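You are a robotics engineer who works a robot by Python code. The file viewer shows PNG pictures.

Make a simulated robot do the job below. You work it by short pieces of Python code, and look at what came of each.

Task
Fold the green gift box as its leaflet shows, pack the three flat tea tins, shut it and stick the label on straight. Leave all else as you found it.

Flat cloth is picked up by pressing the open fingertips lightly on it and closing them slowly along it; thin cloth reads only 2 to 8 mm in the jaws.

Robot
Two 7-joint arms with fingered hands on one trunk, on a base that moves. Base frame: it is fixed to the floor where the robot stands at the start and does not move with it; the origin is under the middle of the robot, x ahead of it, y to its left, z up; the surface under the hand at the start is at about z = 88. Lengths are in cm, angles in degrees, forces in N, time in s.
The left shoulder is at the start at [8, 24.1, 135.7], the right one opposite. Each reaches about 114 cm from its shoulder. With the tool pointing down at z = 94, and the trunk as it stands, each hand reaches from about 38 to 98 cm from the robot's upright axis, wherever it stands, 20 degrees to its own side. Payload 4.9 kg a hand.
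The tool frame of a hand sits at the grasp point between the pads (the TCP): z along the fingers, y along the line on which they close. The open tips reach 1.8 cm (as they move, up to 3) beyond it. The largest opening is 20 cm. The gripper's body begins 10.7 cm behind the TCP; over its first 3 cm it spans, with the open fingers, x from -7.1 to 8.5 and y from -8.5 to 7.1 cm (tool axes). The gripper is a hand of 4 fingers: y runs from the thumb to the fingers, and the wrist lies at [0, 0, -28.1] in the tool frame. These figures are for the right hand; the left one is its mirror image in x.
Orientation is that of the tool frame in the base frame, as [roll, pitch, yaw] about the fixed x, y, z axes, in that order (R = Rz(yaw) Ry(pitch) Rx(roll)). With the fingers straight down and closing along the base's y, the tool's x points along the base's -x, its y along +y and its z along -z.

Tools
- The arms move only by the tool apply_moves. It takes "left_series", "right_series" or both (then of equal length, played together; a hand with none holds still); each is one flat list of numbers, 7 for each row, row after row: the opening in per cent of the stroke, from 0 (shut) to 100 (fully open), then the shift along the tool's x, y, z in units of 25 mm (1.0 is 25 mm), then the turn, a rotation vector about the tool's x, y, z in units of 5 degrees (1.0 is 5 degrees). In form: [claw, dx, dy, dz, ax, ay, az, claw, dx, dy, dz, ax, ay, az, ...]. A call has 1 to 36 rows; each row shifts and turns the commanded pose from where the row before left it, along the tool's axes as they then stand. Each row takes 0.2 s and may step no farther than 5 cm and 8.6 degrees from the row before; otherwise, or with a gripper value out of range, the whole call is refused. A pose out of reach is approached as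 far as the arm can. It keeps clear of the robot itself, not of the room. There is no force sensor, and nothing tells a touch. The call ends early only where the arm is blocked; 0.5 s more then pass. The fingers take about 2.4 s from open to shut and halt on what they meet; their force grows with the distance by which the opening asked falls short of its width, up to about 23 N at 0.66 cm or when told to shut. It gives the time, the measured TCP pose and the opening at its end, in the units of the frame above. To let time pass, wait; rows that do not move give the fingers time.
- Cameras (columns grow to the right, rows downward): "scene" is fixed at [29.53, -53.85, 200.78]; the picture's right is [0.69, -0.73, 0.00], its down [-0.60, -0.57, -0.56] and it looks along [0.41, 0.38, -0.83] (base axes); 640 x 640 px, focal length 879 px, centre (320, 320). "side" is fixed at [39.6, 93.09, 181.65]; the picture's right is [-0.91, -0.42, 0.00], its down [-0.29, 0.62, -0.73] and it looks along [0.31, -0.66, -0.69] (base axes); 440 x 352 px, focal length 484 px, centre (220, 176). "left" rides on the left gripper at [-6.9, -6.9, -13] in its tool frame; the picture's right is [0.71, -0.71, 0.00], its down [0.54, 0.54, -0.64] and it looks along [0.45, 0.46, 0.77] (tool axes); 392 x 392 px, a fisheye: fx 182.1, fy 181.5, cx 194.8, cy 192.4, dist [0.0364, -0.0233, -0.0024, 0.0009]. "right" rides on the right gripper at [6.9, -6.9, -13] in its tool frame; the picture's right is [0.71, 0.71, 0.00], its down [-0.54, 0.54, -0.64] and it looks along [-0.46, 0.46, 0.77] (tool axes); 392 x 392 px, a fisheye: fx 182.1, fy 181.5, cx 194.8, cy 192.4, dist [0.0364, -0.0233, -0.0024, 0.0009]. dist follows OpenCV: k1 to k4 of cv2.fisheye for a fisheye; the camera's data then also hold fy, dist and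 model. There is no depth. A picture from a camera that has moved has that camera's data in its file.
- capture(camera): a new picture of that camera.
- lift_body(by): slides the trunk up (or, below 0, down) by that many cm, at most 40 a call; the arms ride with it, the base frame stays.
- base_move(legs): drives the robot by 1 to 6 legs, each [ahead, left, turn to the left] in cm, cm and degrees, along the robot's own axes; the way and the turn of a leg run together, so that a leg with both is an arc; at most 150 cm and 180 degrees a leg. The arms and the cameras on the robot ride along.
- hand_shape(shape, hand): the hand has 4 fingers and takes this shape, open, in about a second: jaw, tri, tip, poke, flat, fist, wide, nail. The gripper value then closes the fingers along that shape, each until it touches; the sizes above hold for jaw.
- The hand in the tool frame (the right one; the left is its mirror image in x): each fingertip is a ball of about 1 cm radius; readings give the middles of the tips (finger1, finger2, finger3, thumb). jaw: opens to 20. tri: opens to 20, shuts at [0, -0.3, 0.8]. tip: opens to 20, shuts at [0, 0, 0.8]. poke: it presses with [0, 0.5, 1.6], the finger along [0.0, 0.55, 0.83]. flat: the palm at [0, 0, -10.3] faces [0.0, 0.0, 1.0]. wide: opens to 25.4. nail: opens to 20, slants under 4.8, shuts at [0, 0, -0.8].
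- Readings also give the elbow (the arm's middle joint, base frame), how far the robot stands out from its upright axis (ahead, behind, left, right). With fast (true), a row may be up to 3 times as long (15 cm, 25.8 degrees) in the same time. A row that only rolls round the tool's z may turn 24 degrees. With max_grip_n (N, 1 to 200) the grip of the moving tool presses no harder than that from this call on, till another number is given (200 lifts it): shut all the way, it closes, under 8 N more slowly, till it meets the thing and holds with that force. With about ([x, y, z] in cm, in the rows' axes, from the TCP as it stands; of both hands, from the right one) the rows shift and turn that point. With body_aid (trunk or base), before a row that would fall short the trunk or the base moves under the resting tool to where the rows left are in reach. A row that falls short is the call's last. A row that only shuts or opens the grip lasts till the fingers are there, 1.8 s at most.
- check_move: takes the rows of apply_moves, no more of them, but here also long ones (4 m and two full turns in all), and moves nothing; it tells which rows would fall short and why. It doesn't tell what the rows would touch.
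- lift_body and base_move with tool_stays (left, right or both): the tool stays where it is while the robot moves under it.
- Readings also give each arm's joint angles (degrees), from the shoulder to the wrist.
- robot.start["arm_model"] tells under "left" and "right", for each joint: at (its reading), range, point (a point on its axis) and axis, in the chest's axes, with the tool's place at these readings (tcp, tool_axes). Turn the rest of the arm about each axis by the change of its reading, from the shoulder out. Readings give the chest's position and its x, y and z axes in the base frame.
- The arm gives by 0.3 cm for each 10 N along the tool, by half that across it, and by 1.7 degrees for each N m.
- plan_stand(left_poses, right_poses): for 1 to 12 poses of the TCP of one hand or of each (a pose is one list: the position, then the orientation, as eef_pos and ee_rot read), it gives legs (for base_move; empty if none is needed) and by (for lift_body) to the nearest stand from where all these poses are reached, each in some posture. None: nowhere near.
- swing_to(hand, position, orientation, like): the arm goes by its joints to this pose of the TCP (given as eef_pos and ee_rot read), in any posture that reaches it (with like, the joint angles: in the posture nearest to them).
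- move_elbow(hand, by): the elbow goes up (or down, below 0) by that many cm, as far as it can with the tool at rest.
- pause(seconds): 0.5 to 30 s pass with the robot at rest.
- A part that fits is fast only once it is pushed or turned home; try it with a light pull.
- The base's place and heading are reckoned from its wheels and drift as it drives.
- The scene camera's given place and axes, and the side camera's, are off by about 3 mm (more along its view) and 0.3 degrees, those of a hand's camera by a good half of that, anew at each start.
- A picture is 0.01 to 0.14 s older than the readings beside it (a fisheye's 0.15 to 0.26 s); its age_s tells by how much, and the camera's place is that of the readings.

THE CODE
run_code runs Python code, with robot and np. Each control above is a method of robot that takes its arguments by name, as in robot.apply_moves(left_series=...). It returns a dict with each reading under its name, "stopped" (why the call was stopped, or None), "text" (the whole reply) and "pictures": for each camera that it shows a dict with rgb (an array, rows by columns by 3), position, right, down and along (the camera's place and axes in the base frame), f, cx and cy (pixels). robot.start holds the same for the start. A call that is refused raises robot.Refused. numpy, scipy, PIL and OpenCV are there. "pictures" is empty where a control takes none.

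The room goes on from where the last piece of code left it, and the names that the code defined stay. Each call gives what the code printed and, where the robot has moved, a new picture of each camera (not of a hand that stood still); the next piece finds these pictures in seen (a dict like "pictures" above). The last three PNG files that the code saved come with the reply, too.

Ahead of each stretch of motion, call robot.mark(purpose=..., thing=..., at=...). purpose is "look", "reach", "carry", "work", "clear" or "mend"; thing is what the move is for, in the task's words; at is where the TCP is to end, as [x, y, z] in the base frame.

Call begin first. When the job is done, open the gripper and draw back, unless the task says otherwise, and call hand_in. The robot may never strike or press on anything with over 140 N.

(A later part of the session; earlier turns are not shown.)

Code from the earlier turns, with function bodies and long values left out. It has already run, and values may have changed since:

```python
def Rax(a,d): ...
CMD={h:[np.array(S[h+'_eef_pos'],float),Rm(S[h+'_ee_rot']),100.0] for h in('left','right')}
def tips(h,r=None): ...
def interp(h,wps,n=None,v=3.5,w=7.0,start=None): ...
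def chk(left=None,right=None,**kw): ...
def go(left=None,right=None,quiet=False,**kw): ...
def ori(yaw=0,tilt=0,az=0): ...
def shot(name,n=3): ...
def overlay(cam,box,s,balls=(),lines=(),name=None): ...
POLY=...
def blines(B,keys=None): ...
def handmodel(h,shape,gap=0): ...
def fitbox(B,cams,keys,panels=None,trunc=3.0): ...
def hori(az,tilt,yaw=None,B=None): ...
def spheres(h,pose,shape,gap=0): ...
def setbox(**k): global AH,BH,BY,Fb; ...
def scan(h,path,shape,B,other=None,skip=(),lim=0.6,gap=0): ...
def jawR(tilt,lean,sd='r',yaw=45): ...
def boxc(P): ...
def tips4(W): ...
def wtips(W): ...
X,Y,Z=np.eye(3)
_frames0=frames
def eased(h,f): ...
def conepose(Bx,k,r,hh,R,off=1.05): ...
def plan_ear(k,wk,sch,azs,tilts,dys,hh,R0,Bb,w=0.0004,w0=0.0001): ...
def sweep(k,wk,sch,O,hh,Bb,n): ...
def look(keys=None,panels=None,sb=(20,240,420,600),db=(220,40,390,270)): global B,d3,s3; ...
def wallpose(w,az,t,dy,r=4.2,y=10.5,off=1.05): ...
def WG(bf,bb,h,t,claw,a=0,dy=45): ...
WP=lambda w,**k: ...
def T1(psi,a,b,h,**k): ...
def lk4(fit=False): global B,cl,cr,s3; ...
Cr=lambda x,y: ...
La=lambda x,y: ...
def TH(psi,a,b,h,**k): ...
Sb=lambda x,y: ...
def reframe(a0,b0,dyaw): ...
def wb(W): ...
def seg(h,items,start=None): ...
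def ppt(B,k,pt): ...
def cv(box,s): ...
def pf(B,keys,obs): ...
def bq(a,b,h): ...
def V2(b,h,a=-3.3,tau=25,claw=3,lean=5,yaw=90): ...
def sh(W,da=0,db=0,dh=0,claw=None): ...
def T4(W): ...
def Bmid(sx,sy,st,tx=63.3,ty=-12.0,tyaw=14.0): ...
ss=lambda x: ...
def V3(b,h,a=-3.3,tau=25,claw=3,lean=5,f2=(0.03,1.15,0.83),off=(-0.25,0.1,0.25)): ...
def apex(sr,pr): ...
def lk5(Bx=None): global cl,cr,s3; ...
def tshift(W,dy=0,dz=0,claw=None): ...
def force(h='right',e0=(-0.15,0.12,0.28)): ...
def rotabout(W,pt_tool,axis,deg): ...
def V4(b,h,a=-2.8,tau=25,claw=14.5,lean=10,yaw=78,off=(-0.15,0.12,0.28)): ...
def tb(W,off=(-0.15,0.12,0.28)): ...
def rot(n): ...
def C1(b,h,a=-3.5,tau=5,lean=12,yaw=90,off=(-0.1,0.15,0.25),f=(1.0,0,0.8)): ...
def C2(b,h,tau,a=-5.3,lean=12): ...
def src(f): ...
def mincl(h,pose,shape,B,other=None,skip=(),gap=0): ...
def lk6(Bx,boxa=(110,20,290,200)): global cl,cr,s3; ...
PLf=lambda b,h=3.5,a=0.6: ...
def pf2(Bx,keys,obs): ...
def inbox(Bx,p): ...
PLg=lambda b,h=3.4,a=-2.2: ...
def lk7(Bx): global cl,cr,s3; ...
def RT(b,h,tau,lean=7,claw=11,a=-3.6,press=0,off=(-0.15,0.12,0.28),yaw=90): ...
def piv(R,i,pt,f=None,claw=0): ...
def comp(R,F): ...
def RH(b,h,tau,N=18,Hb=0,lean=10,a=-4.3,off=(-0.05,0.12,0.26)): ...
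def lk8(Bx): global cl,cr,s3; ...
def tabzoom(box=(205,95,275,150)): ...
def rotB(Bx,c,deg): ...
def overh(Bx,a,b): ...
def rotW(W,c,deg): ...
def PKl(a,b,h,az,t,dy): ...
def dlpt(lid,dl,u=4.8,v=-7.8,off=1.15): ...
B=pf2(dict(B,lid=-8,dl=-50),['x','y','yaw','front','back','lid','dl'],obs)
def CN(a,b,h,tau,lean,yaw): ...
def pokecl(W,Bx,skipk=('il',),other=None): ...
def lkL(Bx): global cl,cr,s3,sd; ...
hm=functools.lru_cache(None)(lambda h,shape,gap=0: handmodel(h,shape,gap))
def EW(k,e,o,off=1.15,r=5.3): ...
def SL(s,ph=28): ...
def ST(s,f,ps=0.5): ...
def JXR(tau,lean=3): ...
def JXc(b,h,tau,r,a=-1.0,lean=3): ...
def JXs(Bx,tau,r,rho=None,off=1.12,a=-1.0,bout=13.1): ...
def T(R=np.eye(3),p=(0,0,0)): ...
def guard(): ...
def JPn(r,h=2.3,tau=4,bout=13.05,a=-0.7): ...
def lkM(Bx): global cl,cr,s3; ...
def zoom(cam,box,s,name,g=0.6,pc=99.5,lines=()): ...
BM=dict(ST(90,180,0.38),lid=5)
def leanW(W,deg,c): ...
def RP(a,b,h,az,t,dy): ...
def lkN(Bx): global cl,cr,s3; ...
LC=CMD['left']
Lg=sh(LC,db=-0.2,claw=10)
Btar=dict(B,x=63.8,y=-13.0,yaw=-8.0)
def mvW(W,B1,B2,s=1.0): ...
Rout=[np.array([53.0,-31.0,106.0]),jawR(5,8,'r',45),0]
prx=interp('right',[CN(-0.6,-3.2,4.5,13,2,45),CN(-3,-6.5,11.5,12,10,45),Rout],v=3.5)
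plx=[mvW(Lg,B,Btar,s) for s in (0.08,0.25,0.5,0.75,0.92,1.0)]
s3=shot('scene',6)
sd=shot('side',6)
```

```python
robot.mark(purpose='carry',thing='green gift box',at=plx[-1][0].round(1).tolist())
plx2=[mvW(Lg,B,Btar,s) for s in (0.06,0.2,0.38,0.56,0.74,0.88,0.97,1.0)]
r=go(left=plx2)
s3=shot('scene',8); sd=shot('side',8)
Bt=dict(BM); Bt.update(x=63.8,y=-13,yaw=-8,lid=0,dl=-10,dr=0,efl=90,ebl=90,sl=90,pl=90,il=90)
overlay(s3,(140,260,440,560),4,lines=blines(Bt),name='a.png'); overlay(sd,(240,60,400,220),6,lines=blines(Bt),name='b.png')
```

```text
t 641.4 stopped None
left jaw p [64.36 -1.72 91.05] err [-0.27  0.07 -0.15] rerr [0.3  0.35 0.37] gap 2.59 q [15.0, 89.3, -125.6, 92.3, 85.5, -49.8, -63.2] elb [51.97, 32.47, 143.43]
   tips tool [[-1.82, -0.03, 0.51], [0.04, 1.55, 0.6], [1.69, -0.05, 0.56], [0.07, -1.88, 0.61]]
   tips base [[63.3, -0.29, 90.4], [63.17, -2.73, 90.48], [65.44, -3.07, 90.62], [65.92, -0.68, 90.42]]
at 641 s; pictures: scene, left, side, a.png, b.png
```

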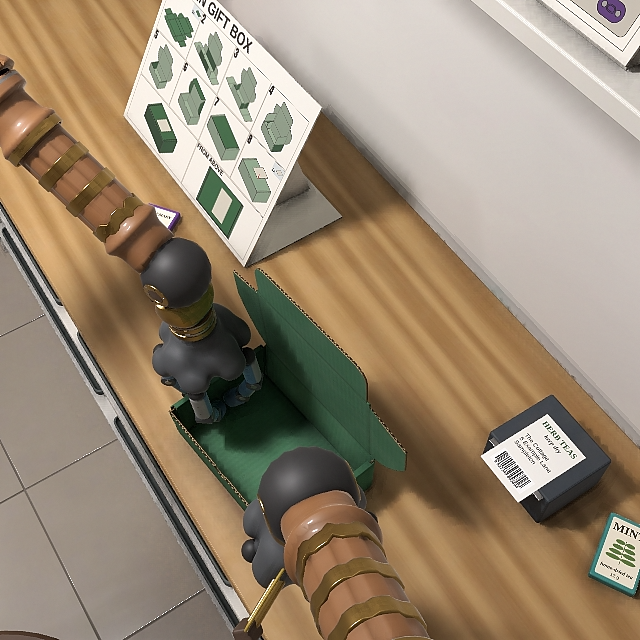

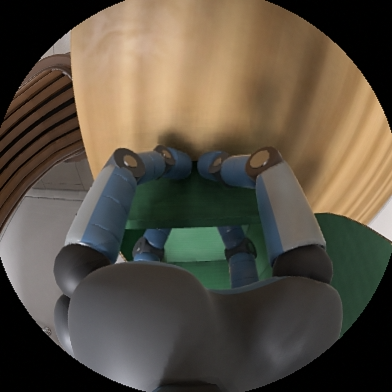

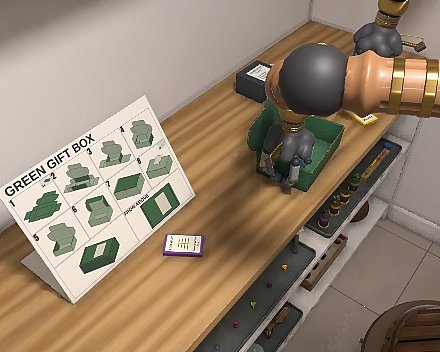

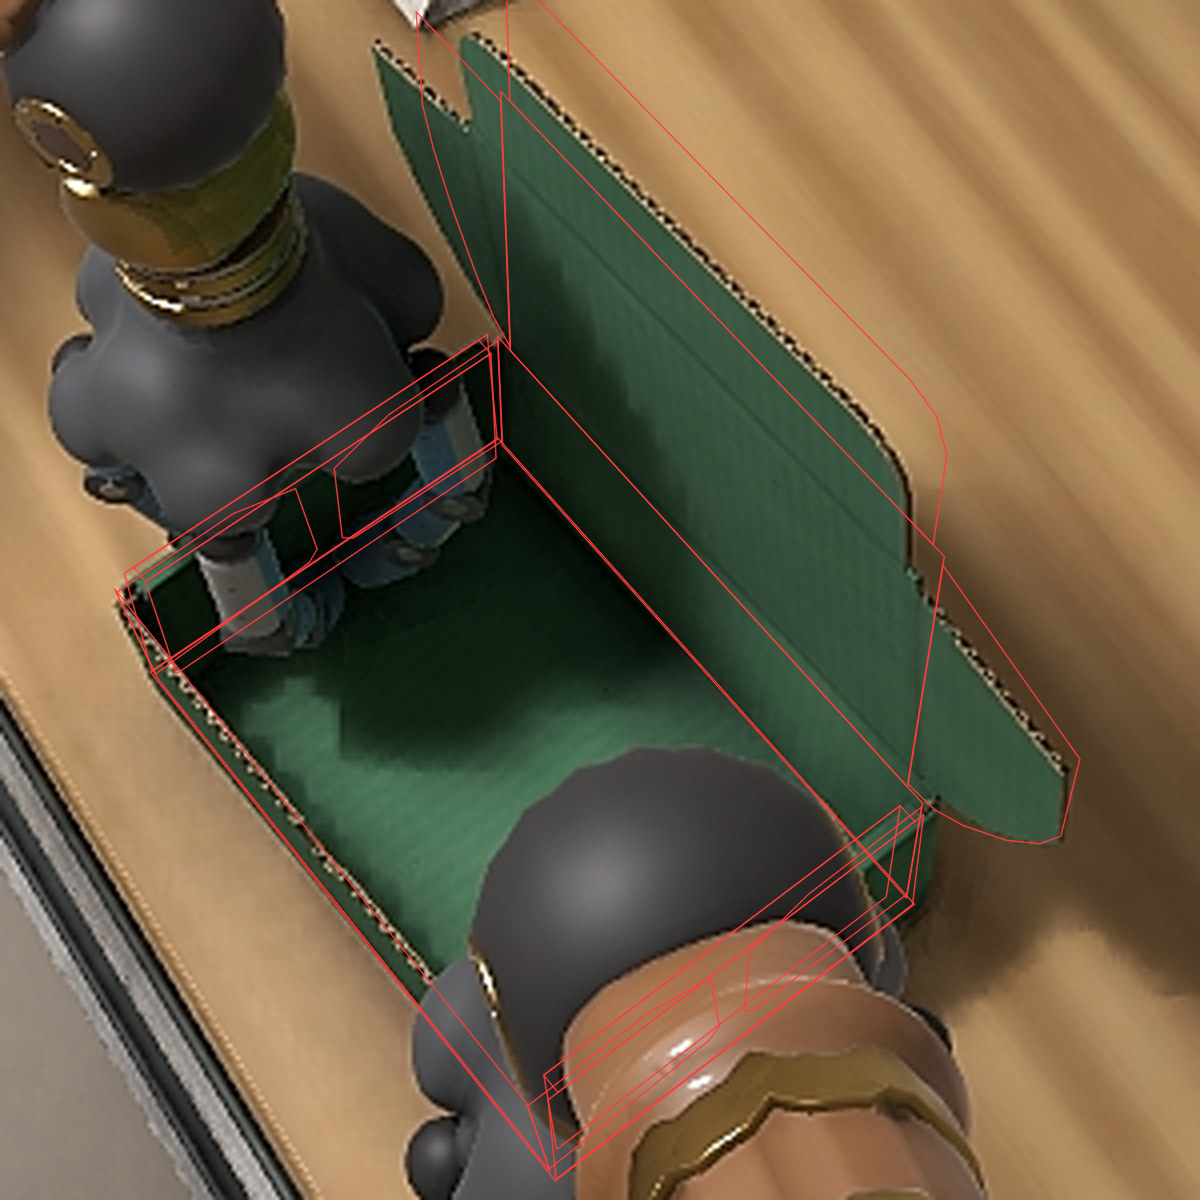

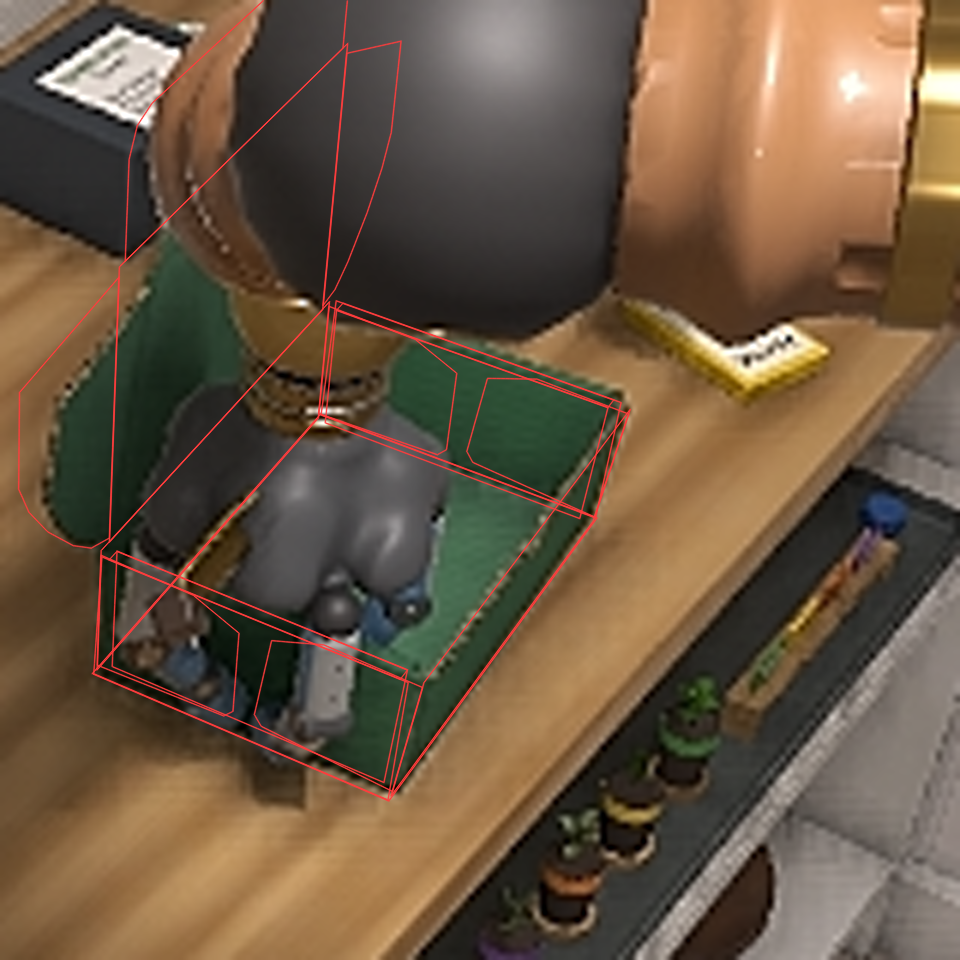

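```python
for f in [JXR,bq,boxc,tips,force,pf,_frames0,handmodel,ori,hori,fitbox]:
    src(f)
zoom(s3,(160,380,220,450),14,'a.png',pc=80); zoom(s3,(340,390,420,500),10,'b.png',pc=80); zoom(sd,(280,110,360,200),11,'c.png',pc=80)
```

```text
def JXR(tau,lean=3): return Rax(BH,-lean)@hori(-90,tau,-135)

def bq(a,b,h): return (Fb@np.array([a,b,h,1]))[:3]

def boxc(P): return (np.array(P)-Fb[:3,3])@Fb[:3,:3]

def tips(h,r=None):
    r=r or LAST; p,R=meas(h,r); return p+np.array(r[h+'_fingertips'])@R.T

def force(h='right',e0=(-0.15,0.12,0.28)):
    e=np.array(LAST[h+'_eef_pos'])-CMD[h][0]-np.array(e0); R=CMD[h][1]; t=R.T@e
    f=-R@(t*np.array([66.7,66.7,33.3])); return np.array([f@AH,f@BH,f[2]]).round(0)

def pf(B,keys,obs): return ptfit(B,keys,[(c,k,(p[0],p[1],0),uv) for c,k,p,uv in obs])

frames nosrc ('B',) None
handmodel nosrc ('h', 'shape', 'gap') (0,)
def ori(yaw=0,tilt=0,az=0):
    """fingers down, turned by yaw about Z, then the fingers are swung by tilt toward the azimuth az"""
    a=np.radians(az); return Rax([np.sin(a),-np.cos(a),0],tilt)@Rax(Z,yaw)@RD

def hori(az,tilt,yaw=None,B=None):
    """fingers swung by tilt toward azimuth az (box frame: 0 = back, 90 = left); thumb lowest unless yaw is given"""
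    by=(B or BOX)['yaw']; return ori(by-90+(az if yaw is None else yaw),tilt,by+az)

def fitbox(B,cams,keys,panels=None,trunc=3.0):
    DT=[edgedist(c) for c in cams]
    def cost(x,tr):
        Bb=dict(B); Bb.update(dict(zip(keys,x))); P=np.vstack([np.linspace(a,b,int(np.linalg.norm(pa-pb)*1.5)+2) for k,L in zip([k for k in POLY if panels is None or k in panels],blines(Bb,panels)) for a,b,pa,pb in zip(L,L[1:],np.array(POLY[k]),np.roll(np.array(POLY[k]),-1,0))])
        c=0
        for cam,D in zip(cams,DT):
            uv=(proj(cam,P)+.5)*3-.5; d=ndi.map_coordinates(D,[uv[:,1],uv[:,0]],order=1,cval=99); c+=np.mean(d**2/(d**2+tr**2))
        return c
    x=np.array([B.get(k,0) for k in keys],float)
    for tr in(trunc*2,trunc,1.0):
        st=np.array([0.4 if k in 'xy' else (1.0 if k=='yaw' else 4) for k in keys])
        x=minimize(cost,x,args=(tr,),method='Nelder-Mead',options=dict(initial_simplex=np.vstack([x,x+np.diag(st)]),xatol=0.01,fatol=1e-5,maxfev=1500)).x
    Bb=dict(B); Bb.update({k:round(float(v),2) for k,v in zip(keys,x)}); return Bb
at 641 s; pictures: a.png, b.png, c.png
```

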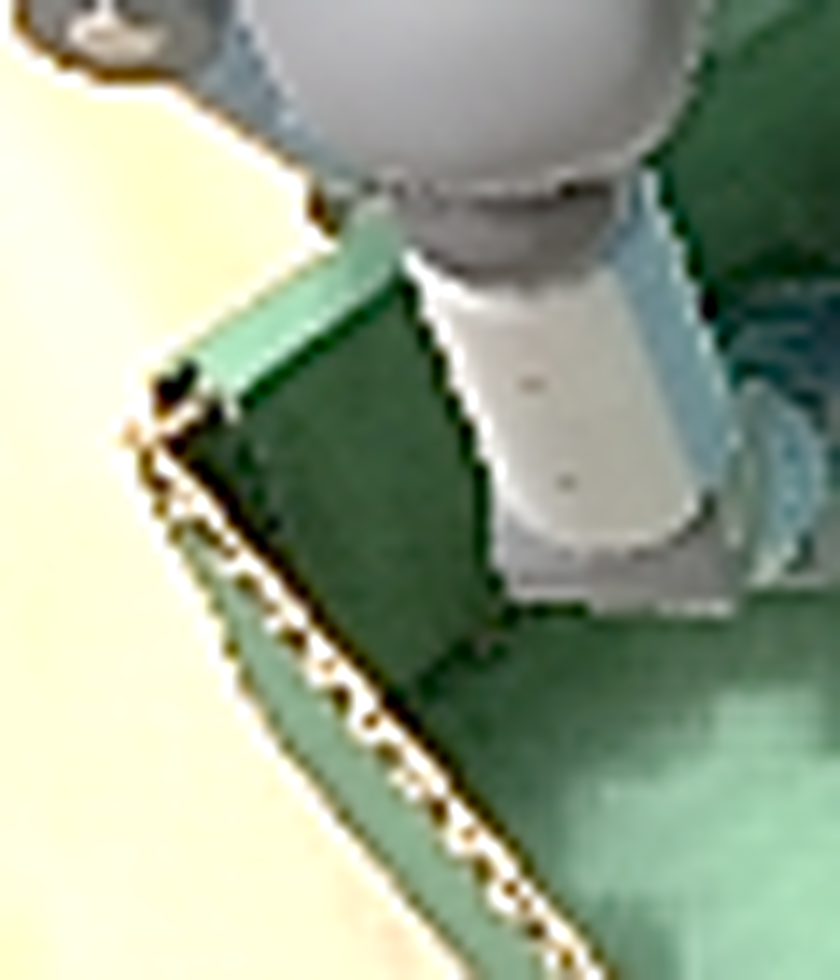

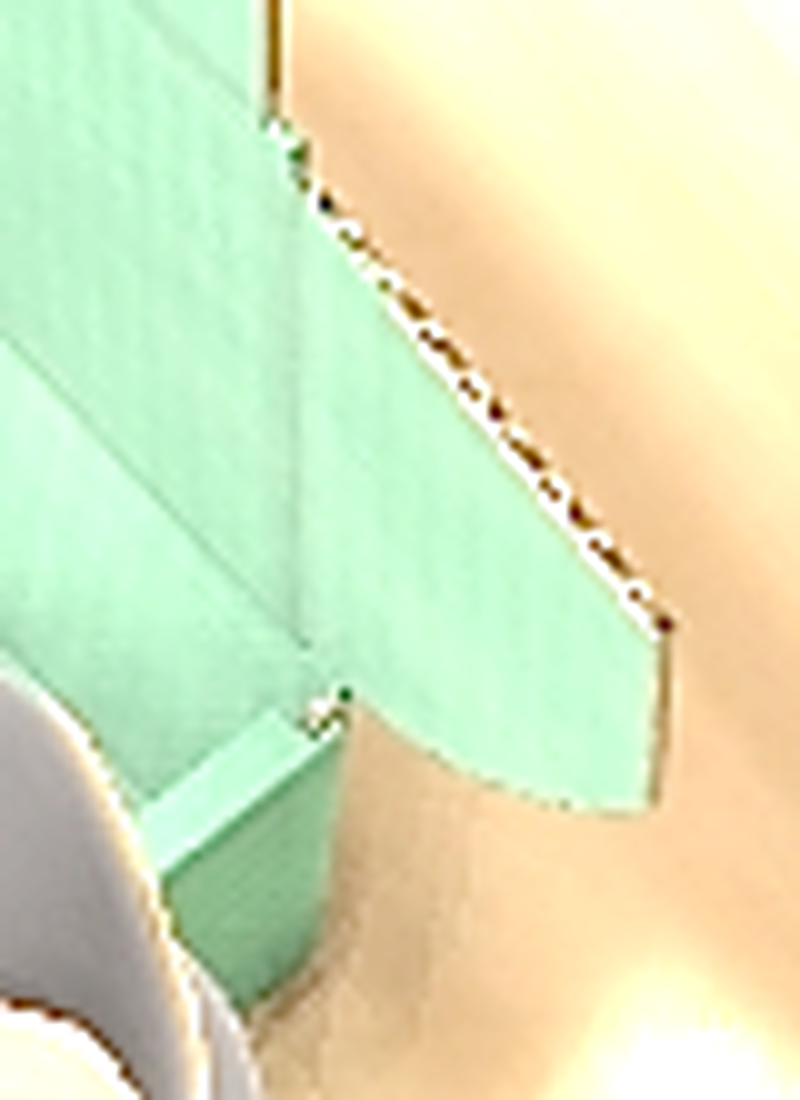

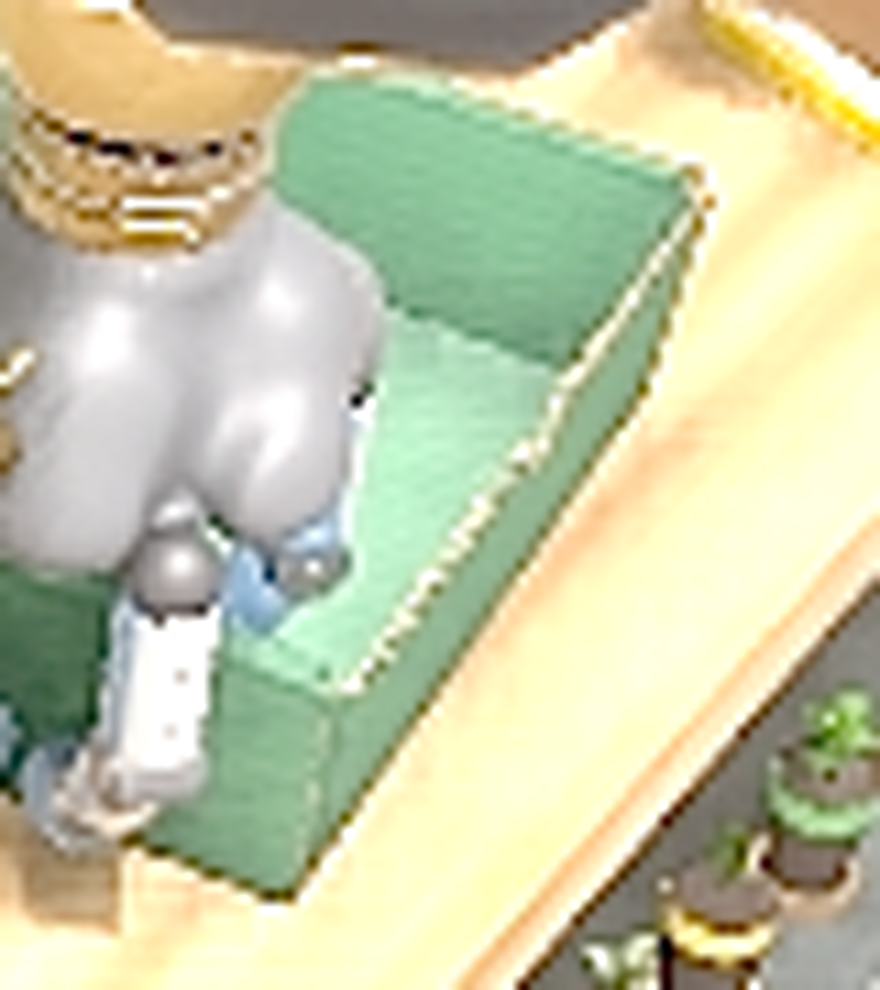

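```python
Bt.update(lid=10,front=86,back=89)
obs=[(s3,'front',(7.35,11.55),'L',(169.1,410.7)),(s3,'lid',(0,10.8),'R',(370,454)),(s3,'lid',(15.07,10.8),'R',(369.2,406)),(s3,'dr',(6.4,12.05),None,(406,452.5)),
(s3,'back',(7.33,11.55),'R',(374.2,459)),(sd,'front',(7.35,11.55),'L',(310.4,172.2)),(sd,'front',(7.35,11.55),'R',(343.9,127.7)),(s3,'dl',(6.4,-12.05),None,(233.5,270.3)),(s3,'dl',(0,-14.55),None,(256.5,292))]
Bf=pf2(Bt,['x','y','yaw','lid','dl','dr','front'],obs); print(Bf)
overlay(s3,(140,260,440,560),4,lines=blines(Bf),name='a.png'); overlay(sd,(240,60,400,220),6,lines=blines(Bf),name='b.png')
print([np.round(inbox(Bf,p),2).tolist() for p in tips('left')])
```

```text
{'x': 64.22, 'y': -13.39, 'yaw': -7.03, 'lid': 5.87, 'dl': -5.61, 'dr': -1.24, 'front': 82.03} [[-0.0, -0.9], [0.4, 0.8], [-0.3, -0.5], [0.7, 0.9], [0.0, -0.3], [1.0, 0.3], [0.4, -1.1], [-0.4, -0.9], [-0.2, -0.1]]
{'x': 64.22, 'y': -13.39, 'yaw': -7.03, 'back': 89, 'lid': 5.87, 'dr': -1.24, 'front': 82.03, 'efr': 90, 'ebr': 90, 'sr': 90, 'pr': 90, 'ir': 90, 'dl': -5.61, 'efl': 90, 'ebl': 90, 'sl': 90, 'ra': 0, 'rb': 0, 'dz': 0, 'pl': 90, 'il': 90}
[[-2.51, 12.88, 2.3], [-2.34, 10.45, 2.38], [-0.05, 10.39, 2.52], [0.13, 12.82, 2.32]]
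at 641 s; pictures: a.png, b.png
```

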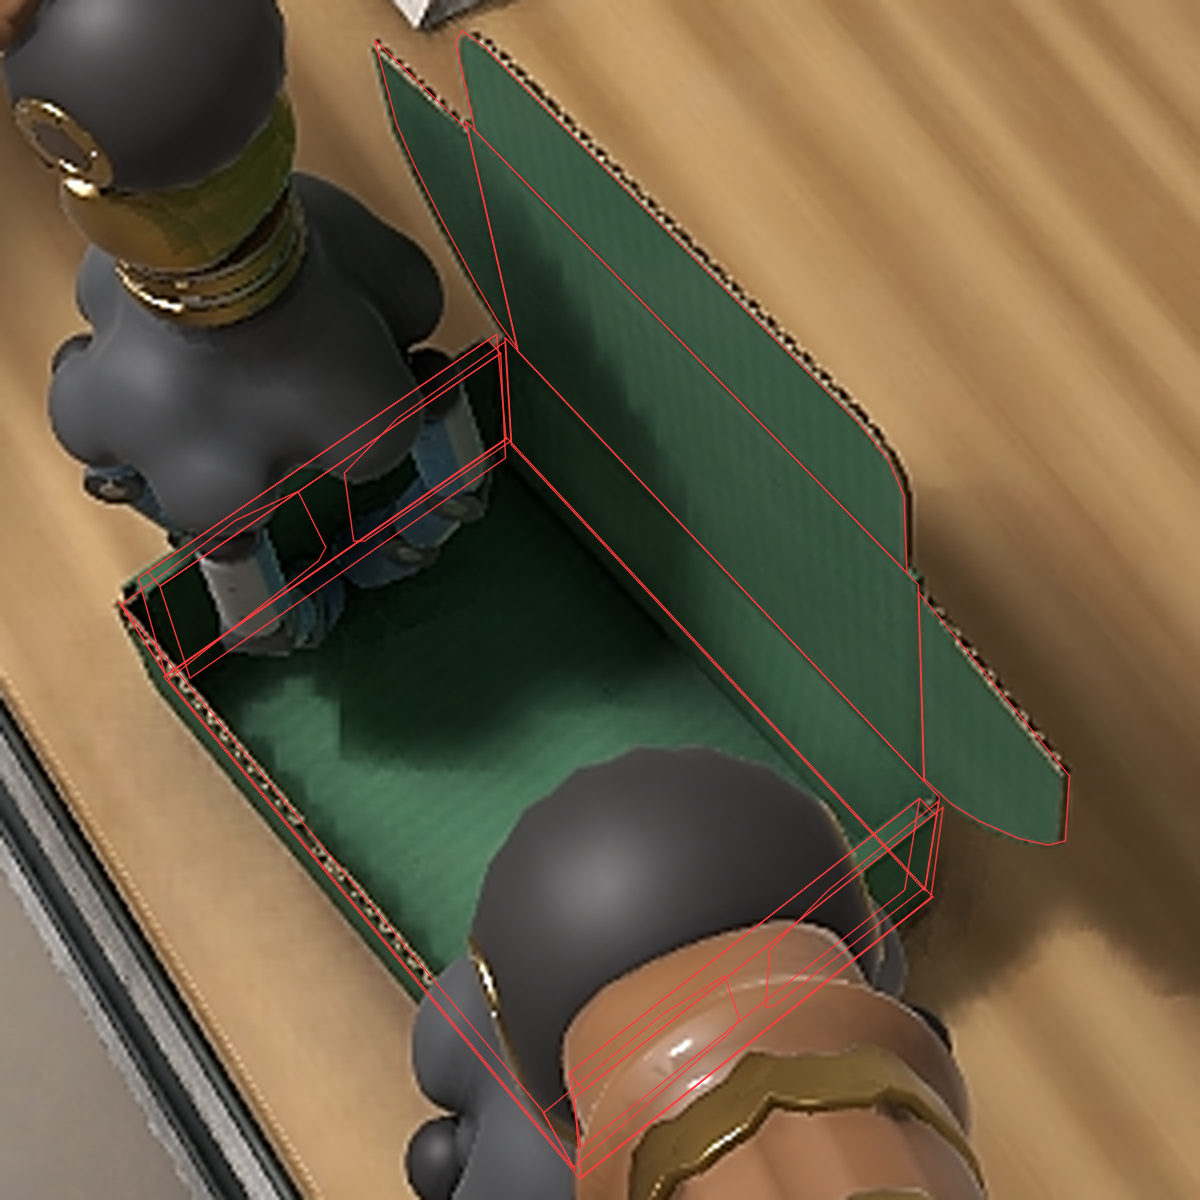

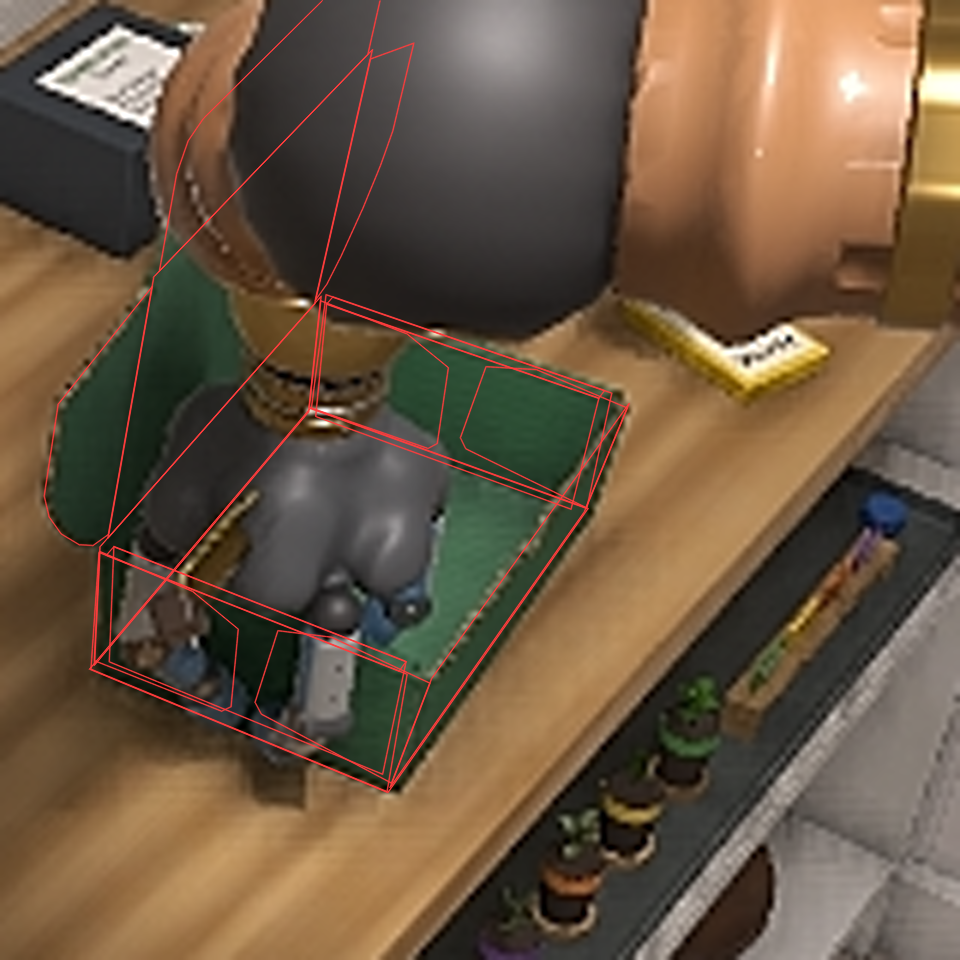

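```python
obs2=obs+[(sd,'base',(-7.74,11.9),None,(305.9,191.6)),(s3,'base',(-7.74,11.9),None,(178.2,432.2)),(s3,'base',(7.74,-11.9),None,(371,485))]
Bf=pf2(Bt,['x','y','yaw','lid','dl','dr','front','back'],obs2)
print([np.round(inbox(Bf,p),2).tolist() for p in tips('left')])
overlay(s3,(140,260,440,560),4,lines=blines(Bf),name='a.png')
B=dict(Bf); setbox(x=B['x'],y=B['y'],yaw=B['yaw'])
W0=CMD['left']
Wo=[W0[0],W0[1],24]
print(boxc(W0[0]))
for cl_ in (24,):
    Wup=JXc(12.6,9.3,0,3.4,a=-1.0); 
    print([boxc(p).round(2).tolist() for p in tips4('left',Wup)] if False else '')
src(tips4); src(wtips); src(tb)
```

```text
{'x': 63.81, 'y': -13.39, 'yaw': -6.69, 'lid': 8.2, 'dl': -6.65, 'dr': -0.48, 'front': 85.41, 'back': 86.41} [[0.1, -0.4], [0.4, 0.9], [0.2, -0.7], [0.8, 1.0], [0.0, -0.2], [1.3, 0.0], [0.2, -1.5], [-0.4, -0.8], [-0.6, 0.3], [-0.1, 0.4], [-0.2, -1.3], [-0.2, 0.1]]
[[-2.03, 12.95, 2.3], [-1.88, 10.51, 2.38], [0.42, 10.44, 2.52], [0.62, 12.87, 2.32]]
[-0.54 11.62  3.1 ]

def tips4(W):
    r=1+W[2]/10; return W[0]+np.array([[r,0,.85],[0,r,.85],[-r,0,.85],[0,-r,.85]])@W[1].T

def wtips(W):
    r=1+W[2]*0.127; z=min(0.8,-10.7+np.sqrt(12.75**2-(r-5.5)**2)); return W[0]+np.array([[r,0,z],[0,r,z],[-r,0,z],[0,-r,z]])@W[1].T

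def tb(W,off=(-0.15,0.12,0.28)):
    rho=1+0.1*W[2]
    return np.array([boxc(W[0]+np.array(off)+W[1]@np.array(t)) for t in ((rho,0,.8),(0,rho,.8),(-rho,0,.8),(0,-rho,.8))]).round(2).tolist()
at 641 s; pictures: a.png
```

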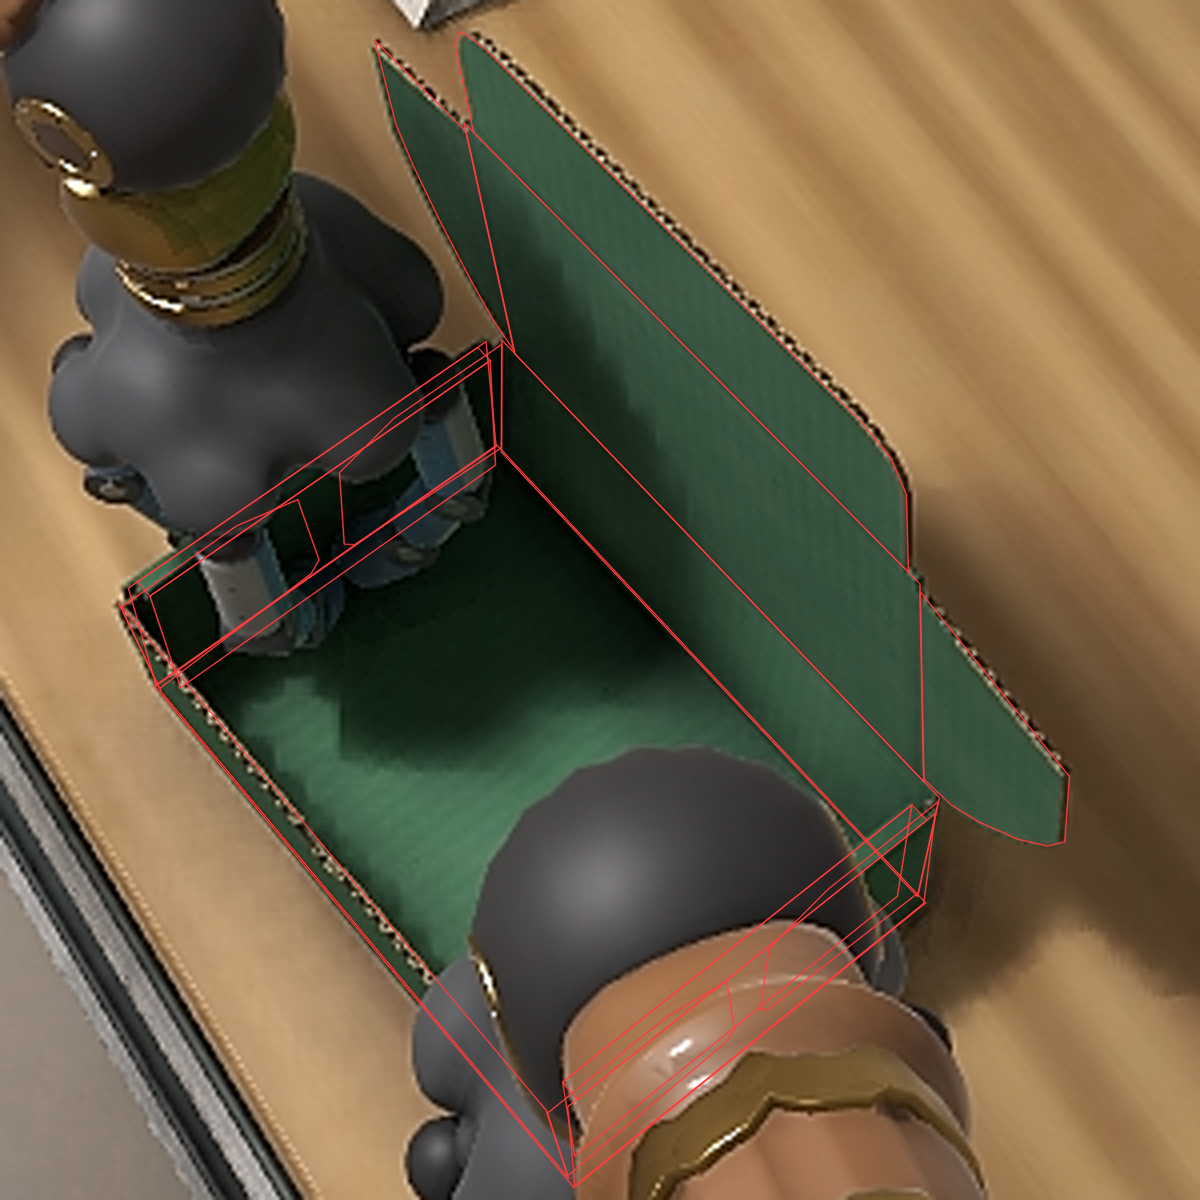

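```python
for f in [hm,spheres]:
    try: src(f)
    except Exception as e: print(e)
for shp in ('jaw','tip','tri','nail'):
    try:
        H,N=handmodel('right',shp,10); print(shp,len(N)); 
        for n,hh in zip(N,H): print('  ',n,hh.round(1))
    except Exception as e: print(shp,'ERR',e)
    if shp=='tip': break
```

```text
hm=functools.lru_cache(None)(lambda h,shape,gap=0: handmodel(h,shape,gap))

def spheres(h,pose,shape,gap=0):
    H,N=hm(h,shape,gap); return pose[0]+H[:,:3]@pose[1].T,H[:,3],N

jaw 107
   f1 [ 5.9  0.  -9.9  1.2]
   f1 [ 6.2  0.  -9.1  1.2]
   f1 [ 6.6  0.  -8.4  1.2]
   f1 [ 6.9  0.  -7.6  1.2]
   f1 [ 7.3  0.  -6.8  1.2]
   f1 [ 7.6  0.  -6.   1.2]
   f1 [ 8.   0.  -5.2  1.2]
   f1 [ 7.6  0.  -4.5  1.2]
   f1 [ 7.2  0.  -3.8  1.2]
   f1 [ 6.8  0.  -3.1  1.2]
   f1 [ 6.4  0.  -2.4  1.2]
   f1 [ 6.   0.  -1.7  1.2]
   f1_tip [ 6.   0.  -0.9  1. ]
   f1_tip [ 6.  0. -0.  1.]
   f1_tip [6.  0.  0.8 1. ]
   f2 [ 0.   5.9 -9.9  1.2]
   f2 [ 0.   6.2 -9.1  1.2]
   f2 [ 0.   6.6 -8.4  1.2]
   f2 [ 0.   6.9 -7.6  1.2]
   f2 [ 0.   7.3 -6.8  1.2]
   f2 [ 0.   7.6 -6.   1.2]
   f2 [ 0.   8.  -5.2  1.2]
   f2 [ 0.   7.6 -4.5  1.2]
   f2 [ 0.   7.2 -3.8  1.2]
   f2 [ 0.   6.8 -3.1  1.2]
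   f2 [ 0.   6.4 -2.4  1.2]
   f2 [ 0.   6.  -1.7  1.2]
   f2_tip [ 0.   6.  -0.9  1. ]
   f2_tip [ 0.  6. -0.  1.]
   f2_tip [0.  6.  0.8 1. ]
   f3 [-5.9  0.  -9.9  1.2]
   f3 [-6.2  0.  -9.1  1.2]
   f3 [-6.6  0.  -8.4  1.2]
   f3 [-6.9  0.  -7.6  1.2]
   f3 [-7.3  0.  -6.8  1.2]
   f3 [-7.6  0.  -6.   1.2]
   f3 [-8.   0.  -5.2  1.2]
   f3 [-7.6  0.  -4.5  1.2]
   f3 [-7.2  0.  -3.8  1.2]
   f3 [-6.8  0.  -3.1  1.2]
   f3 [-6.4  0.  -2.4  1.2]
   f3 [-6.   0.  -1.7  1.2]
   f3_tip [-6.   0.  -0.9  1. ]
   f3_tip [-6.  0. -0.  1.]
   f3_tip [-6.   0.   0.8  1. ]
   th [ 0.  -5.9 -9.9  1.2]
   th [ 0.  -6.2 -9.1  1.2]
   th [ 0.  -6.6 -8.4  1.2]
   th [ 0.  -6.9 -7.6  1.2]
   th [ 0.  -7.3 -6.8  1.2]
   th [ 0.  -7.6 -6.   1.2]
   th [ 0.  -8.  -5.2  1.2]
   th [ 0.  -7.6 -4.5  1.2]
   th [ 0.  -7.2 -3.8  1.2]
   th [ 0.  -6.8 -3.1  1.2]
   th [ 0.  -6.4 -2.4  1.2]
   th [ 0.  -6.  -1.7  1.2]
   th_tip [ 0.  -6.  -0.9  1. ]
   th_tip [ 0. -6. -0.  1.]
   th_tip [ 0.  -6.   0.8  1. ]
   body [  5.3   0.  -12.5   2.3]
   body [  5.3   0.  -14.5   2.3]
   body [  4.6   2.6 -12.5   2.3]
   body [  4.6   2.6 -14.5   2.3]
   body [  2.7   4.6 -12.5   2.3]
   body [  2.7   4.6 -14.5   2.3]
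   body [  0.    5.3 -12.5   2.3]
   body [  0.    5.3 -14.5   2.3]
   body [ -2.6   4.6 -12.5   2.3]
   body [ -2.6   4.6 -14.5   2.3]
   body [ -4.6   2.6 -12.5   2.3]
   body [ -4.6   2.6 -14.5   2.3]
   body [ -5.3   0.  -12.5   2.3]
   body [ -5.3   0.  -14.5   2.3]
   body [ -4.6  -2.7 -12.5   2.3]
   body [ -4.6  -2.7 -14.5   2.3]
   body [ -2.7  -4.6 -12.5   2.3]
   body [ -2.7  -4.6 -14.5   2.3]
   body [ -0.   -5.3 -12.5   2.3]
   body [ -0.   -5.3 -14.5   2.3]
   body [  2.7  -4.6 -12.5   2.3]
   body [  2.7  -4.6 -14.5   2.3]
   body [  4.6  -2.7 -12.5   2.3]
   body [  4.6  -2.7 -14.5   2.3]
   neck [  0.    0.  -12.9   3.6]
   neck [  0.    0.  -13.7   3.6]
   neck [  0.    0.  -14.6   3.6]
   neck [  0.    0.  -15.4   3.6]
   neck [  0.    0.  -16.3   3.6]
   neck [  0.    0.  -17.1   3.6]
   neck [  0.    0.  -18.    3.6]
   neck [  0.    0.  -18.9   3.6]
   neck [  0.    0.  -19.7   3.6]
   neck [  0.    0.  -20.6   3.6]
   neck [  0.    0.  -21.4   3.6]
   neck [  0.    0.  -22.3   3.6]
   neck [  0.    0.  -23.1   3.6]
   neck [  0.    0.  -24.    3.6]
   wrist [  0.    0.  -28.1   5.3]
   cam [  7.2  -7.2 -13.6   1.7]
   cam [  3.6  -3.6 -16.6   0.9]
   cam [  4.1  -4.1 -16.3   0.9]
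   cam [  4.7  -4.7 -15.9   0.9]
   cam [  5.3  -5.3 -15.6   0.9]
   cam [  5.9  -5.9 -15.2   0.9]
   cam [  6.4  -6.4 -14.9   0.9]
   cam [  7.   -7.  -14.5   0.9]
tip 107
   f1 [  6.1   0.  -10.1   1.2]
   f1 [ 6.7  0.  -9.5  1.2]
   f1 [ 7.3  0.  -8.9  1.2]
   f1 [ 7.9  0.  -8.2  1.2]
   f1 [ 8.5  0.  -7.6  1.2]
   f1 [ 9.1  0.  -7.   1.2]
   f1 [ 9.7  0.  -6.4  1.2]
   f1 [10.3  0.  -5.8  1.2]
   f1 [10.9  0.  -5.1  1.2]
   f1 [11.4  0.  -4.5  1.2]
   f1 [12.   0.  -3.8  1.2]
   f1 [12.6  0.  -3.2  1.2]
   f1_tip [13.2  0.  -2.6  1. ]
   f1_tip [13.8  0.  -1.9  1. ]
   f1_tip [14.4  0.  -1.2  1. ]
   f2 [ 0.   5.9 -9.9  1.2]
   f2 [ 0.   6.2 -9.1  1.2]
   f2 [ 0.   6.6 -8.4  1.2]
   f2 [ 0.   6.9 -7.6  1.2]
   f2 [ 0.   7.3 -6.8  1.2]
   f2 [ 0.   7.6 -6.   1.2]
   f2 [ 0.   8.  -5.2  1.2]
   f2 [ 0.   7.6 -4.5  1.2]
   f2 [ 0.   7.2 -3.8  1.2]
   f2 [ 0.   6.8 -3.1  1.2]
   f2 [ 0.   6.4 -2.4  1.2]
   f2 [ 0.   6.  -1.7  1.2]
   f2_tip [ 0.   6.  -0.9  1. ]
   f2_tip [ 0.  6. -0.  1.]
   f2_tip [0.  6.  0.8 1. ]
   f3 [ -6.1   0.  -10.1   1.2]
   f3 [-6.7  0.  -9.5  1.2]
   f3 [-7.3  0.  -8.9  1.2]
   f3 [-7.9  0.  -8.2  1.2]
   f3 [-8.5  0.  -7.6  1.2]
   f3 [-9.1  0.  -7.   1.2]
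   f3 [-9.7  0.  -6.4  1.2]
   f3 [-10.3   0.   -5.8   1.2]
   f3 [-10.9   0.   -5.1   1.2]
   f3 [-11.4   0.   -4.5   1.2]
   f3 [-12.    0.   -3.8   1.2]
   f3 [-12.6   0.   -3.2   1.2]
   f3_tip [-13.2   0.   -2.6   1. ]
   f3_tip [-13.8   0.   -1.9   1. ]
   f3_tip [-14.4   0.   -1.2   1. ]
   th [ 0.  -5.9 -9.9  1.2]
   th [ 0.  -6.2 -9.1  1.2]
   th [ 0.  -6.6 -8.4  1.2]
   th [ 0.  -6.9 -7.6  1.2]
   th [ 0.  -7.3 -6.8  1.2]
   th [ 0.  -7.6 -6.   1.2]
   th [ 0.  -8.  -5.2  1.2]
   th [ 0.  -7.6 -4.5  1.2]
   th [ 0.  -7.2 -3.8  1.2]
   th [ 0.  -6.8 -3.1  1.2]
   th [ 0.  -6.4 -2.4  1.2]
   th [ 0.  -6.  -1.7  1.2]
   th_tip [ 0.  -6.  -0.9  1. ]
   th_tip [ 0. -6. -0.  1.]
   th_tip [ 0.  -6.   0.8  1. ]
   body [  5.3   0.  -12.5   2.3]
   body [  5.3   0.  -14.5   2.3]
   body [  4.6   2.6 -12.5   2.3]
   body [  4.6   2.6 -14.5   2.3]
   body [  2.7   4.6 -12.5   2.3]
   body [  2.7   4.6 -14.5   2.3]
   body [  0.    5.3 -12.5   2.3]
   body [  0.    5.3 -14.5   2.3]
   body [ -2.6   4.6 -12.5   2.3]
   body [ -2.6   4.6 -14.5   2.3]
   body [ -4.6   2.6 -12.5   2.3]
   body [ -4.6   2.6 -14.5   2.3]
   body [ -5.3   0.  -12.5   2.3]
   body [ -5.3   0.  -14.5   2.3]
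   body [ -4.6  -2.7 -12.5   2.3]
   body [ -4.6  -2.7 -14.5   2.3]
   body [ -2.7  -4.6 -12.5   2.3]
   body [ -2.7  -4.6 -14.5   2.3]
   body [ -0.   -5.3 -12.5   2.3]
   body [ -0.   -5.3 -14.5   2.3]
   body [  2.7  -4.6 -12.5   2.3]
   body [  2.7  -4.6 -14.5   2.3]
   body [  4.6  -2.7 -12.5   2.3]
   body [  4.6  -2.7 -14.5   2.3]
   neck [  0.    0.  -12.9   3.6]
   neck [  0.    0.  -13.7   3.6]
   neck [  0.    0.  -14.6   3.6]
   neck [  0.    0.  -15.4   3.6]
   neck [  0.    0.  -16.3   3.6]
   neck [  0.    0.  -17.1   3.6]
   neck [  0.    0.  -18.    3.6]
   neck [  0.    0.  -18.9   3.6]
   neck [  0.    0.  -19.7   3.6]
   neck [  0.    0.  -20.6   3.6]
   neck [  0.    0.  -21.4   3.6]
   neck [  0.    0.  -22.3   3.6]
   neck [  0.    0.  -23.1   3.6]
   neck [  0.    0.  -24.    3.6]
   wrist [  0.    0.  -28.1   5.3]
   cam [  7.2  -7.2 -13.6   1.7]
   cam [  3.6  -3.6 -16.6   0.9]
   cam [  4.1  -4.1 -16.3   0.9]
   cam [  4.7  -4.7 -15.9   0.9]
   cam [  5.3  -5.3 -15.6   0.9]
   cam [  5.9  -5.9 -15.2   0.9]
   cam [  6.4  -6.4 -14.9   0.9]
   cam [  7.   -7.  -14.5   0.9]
at 641 s; pictures: none, as the robot has not moved
```

```python
cr=shot('right',8)
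zoom(cr,(85,55,165,135),12,'a.png',g=1,pc=99.9); zoom(sd,(155,222,211,268),18,'b.png',g=1,pc=99.9); zoom(s3,(575,500,640,605),10,'c.png',g=1,pc=99.9)
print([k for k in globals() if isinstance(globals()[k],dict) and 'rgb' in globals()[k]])
print(robot.start['pictures'].keys())
```

```text
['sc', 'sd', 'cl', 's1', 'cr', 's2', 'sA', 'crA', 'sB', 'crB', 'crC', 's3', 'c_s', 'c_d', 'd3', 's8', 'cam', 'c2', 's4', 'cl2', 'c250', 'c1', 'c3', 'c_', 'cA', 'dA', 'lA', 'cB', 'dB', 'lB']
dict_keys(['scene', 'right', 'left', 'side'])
at 641 s; pictures: a.png, b.png, c.png
```

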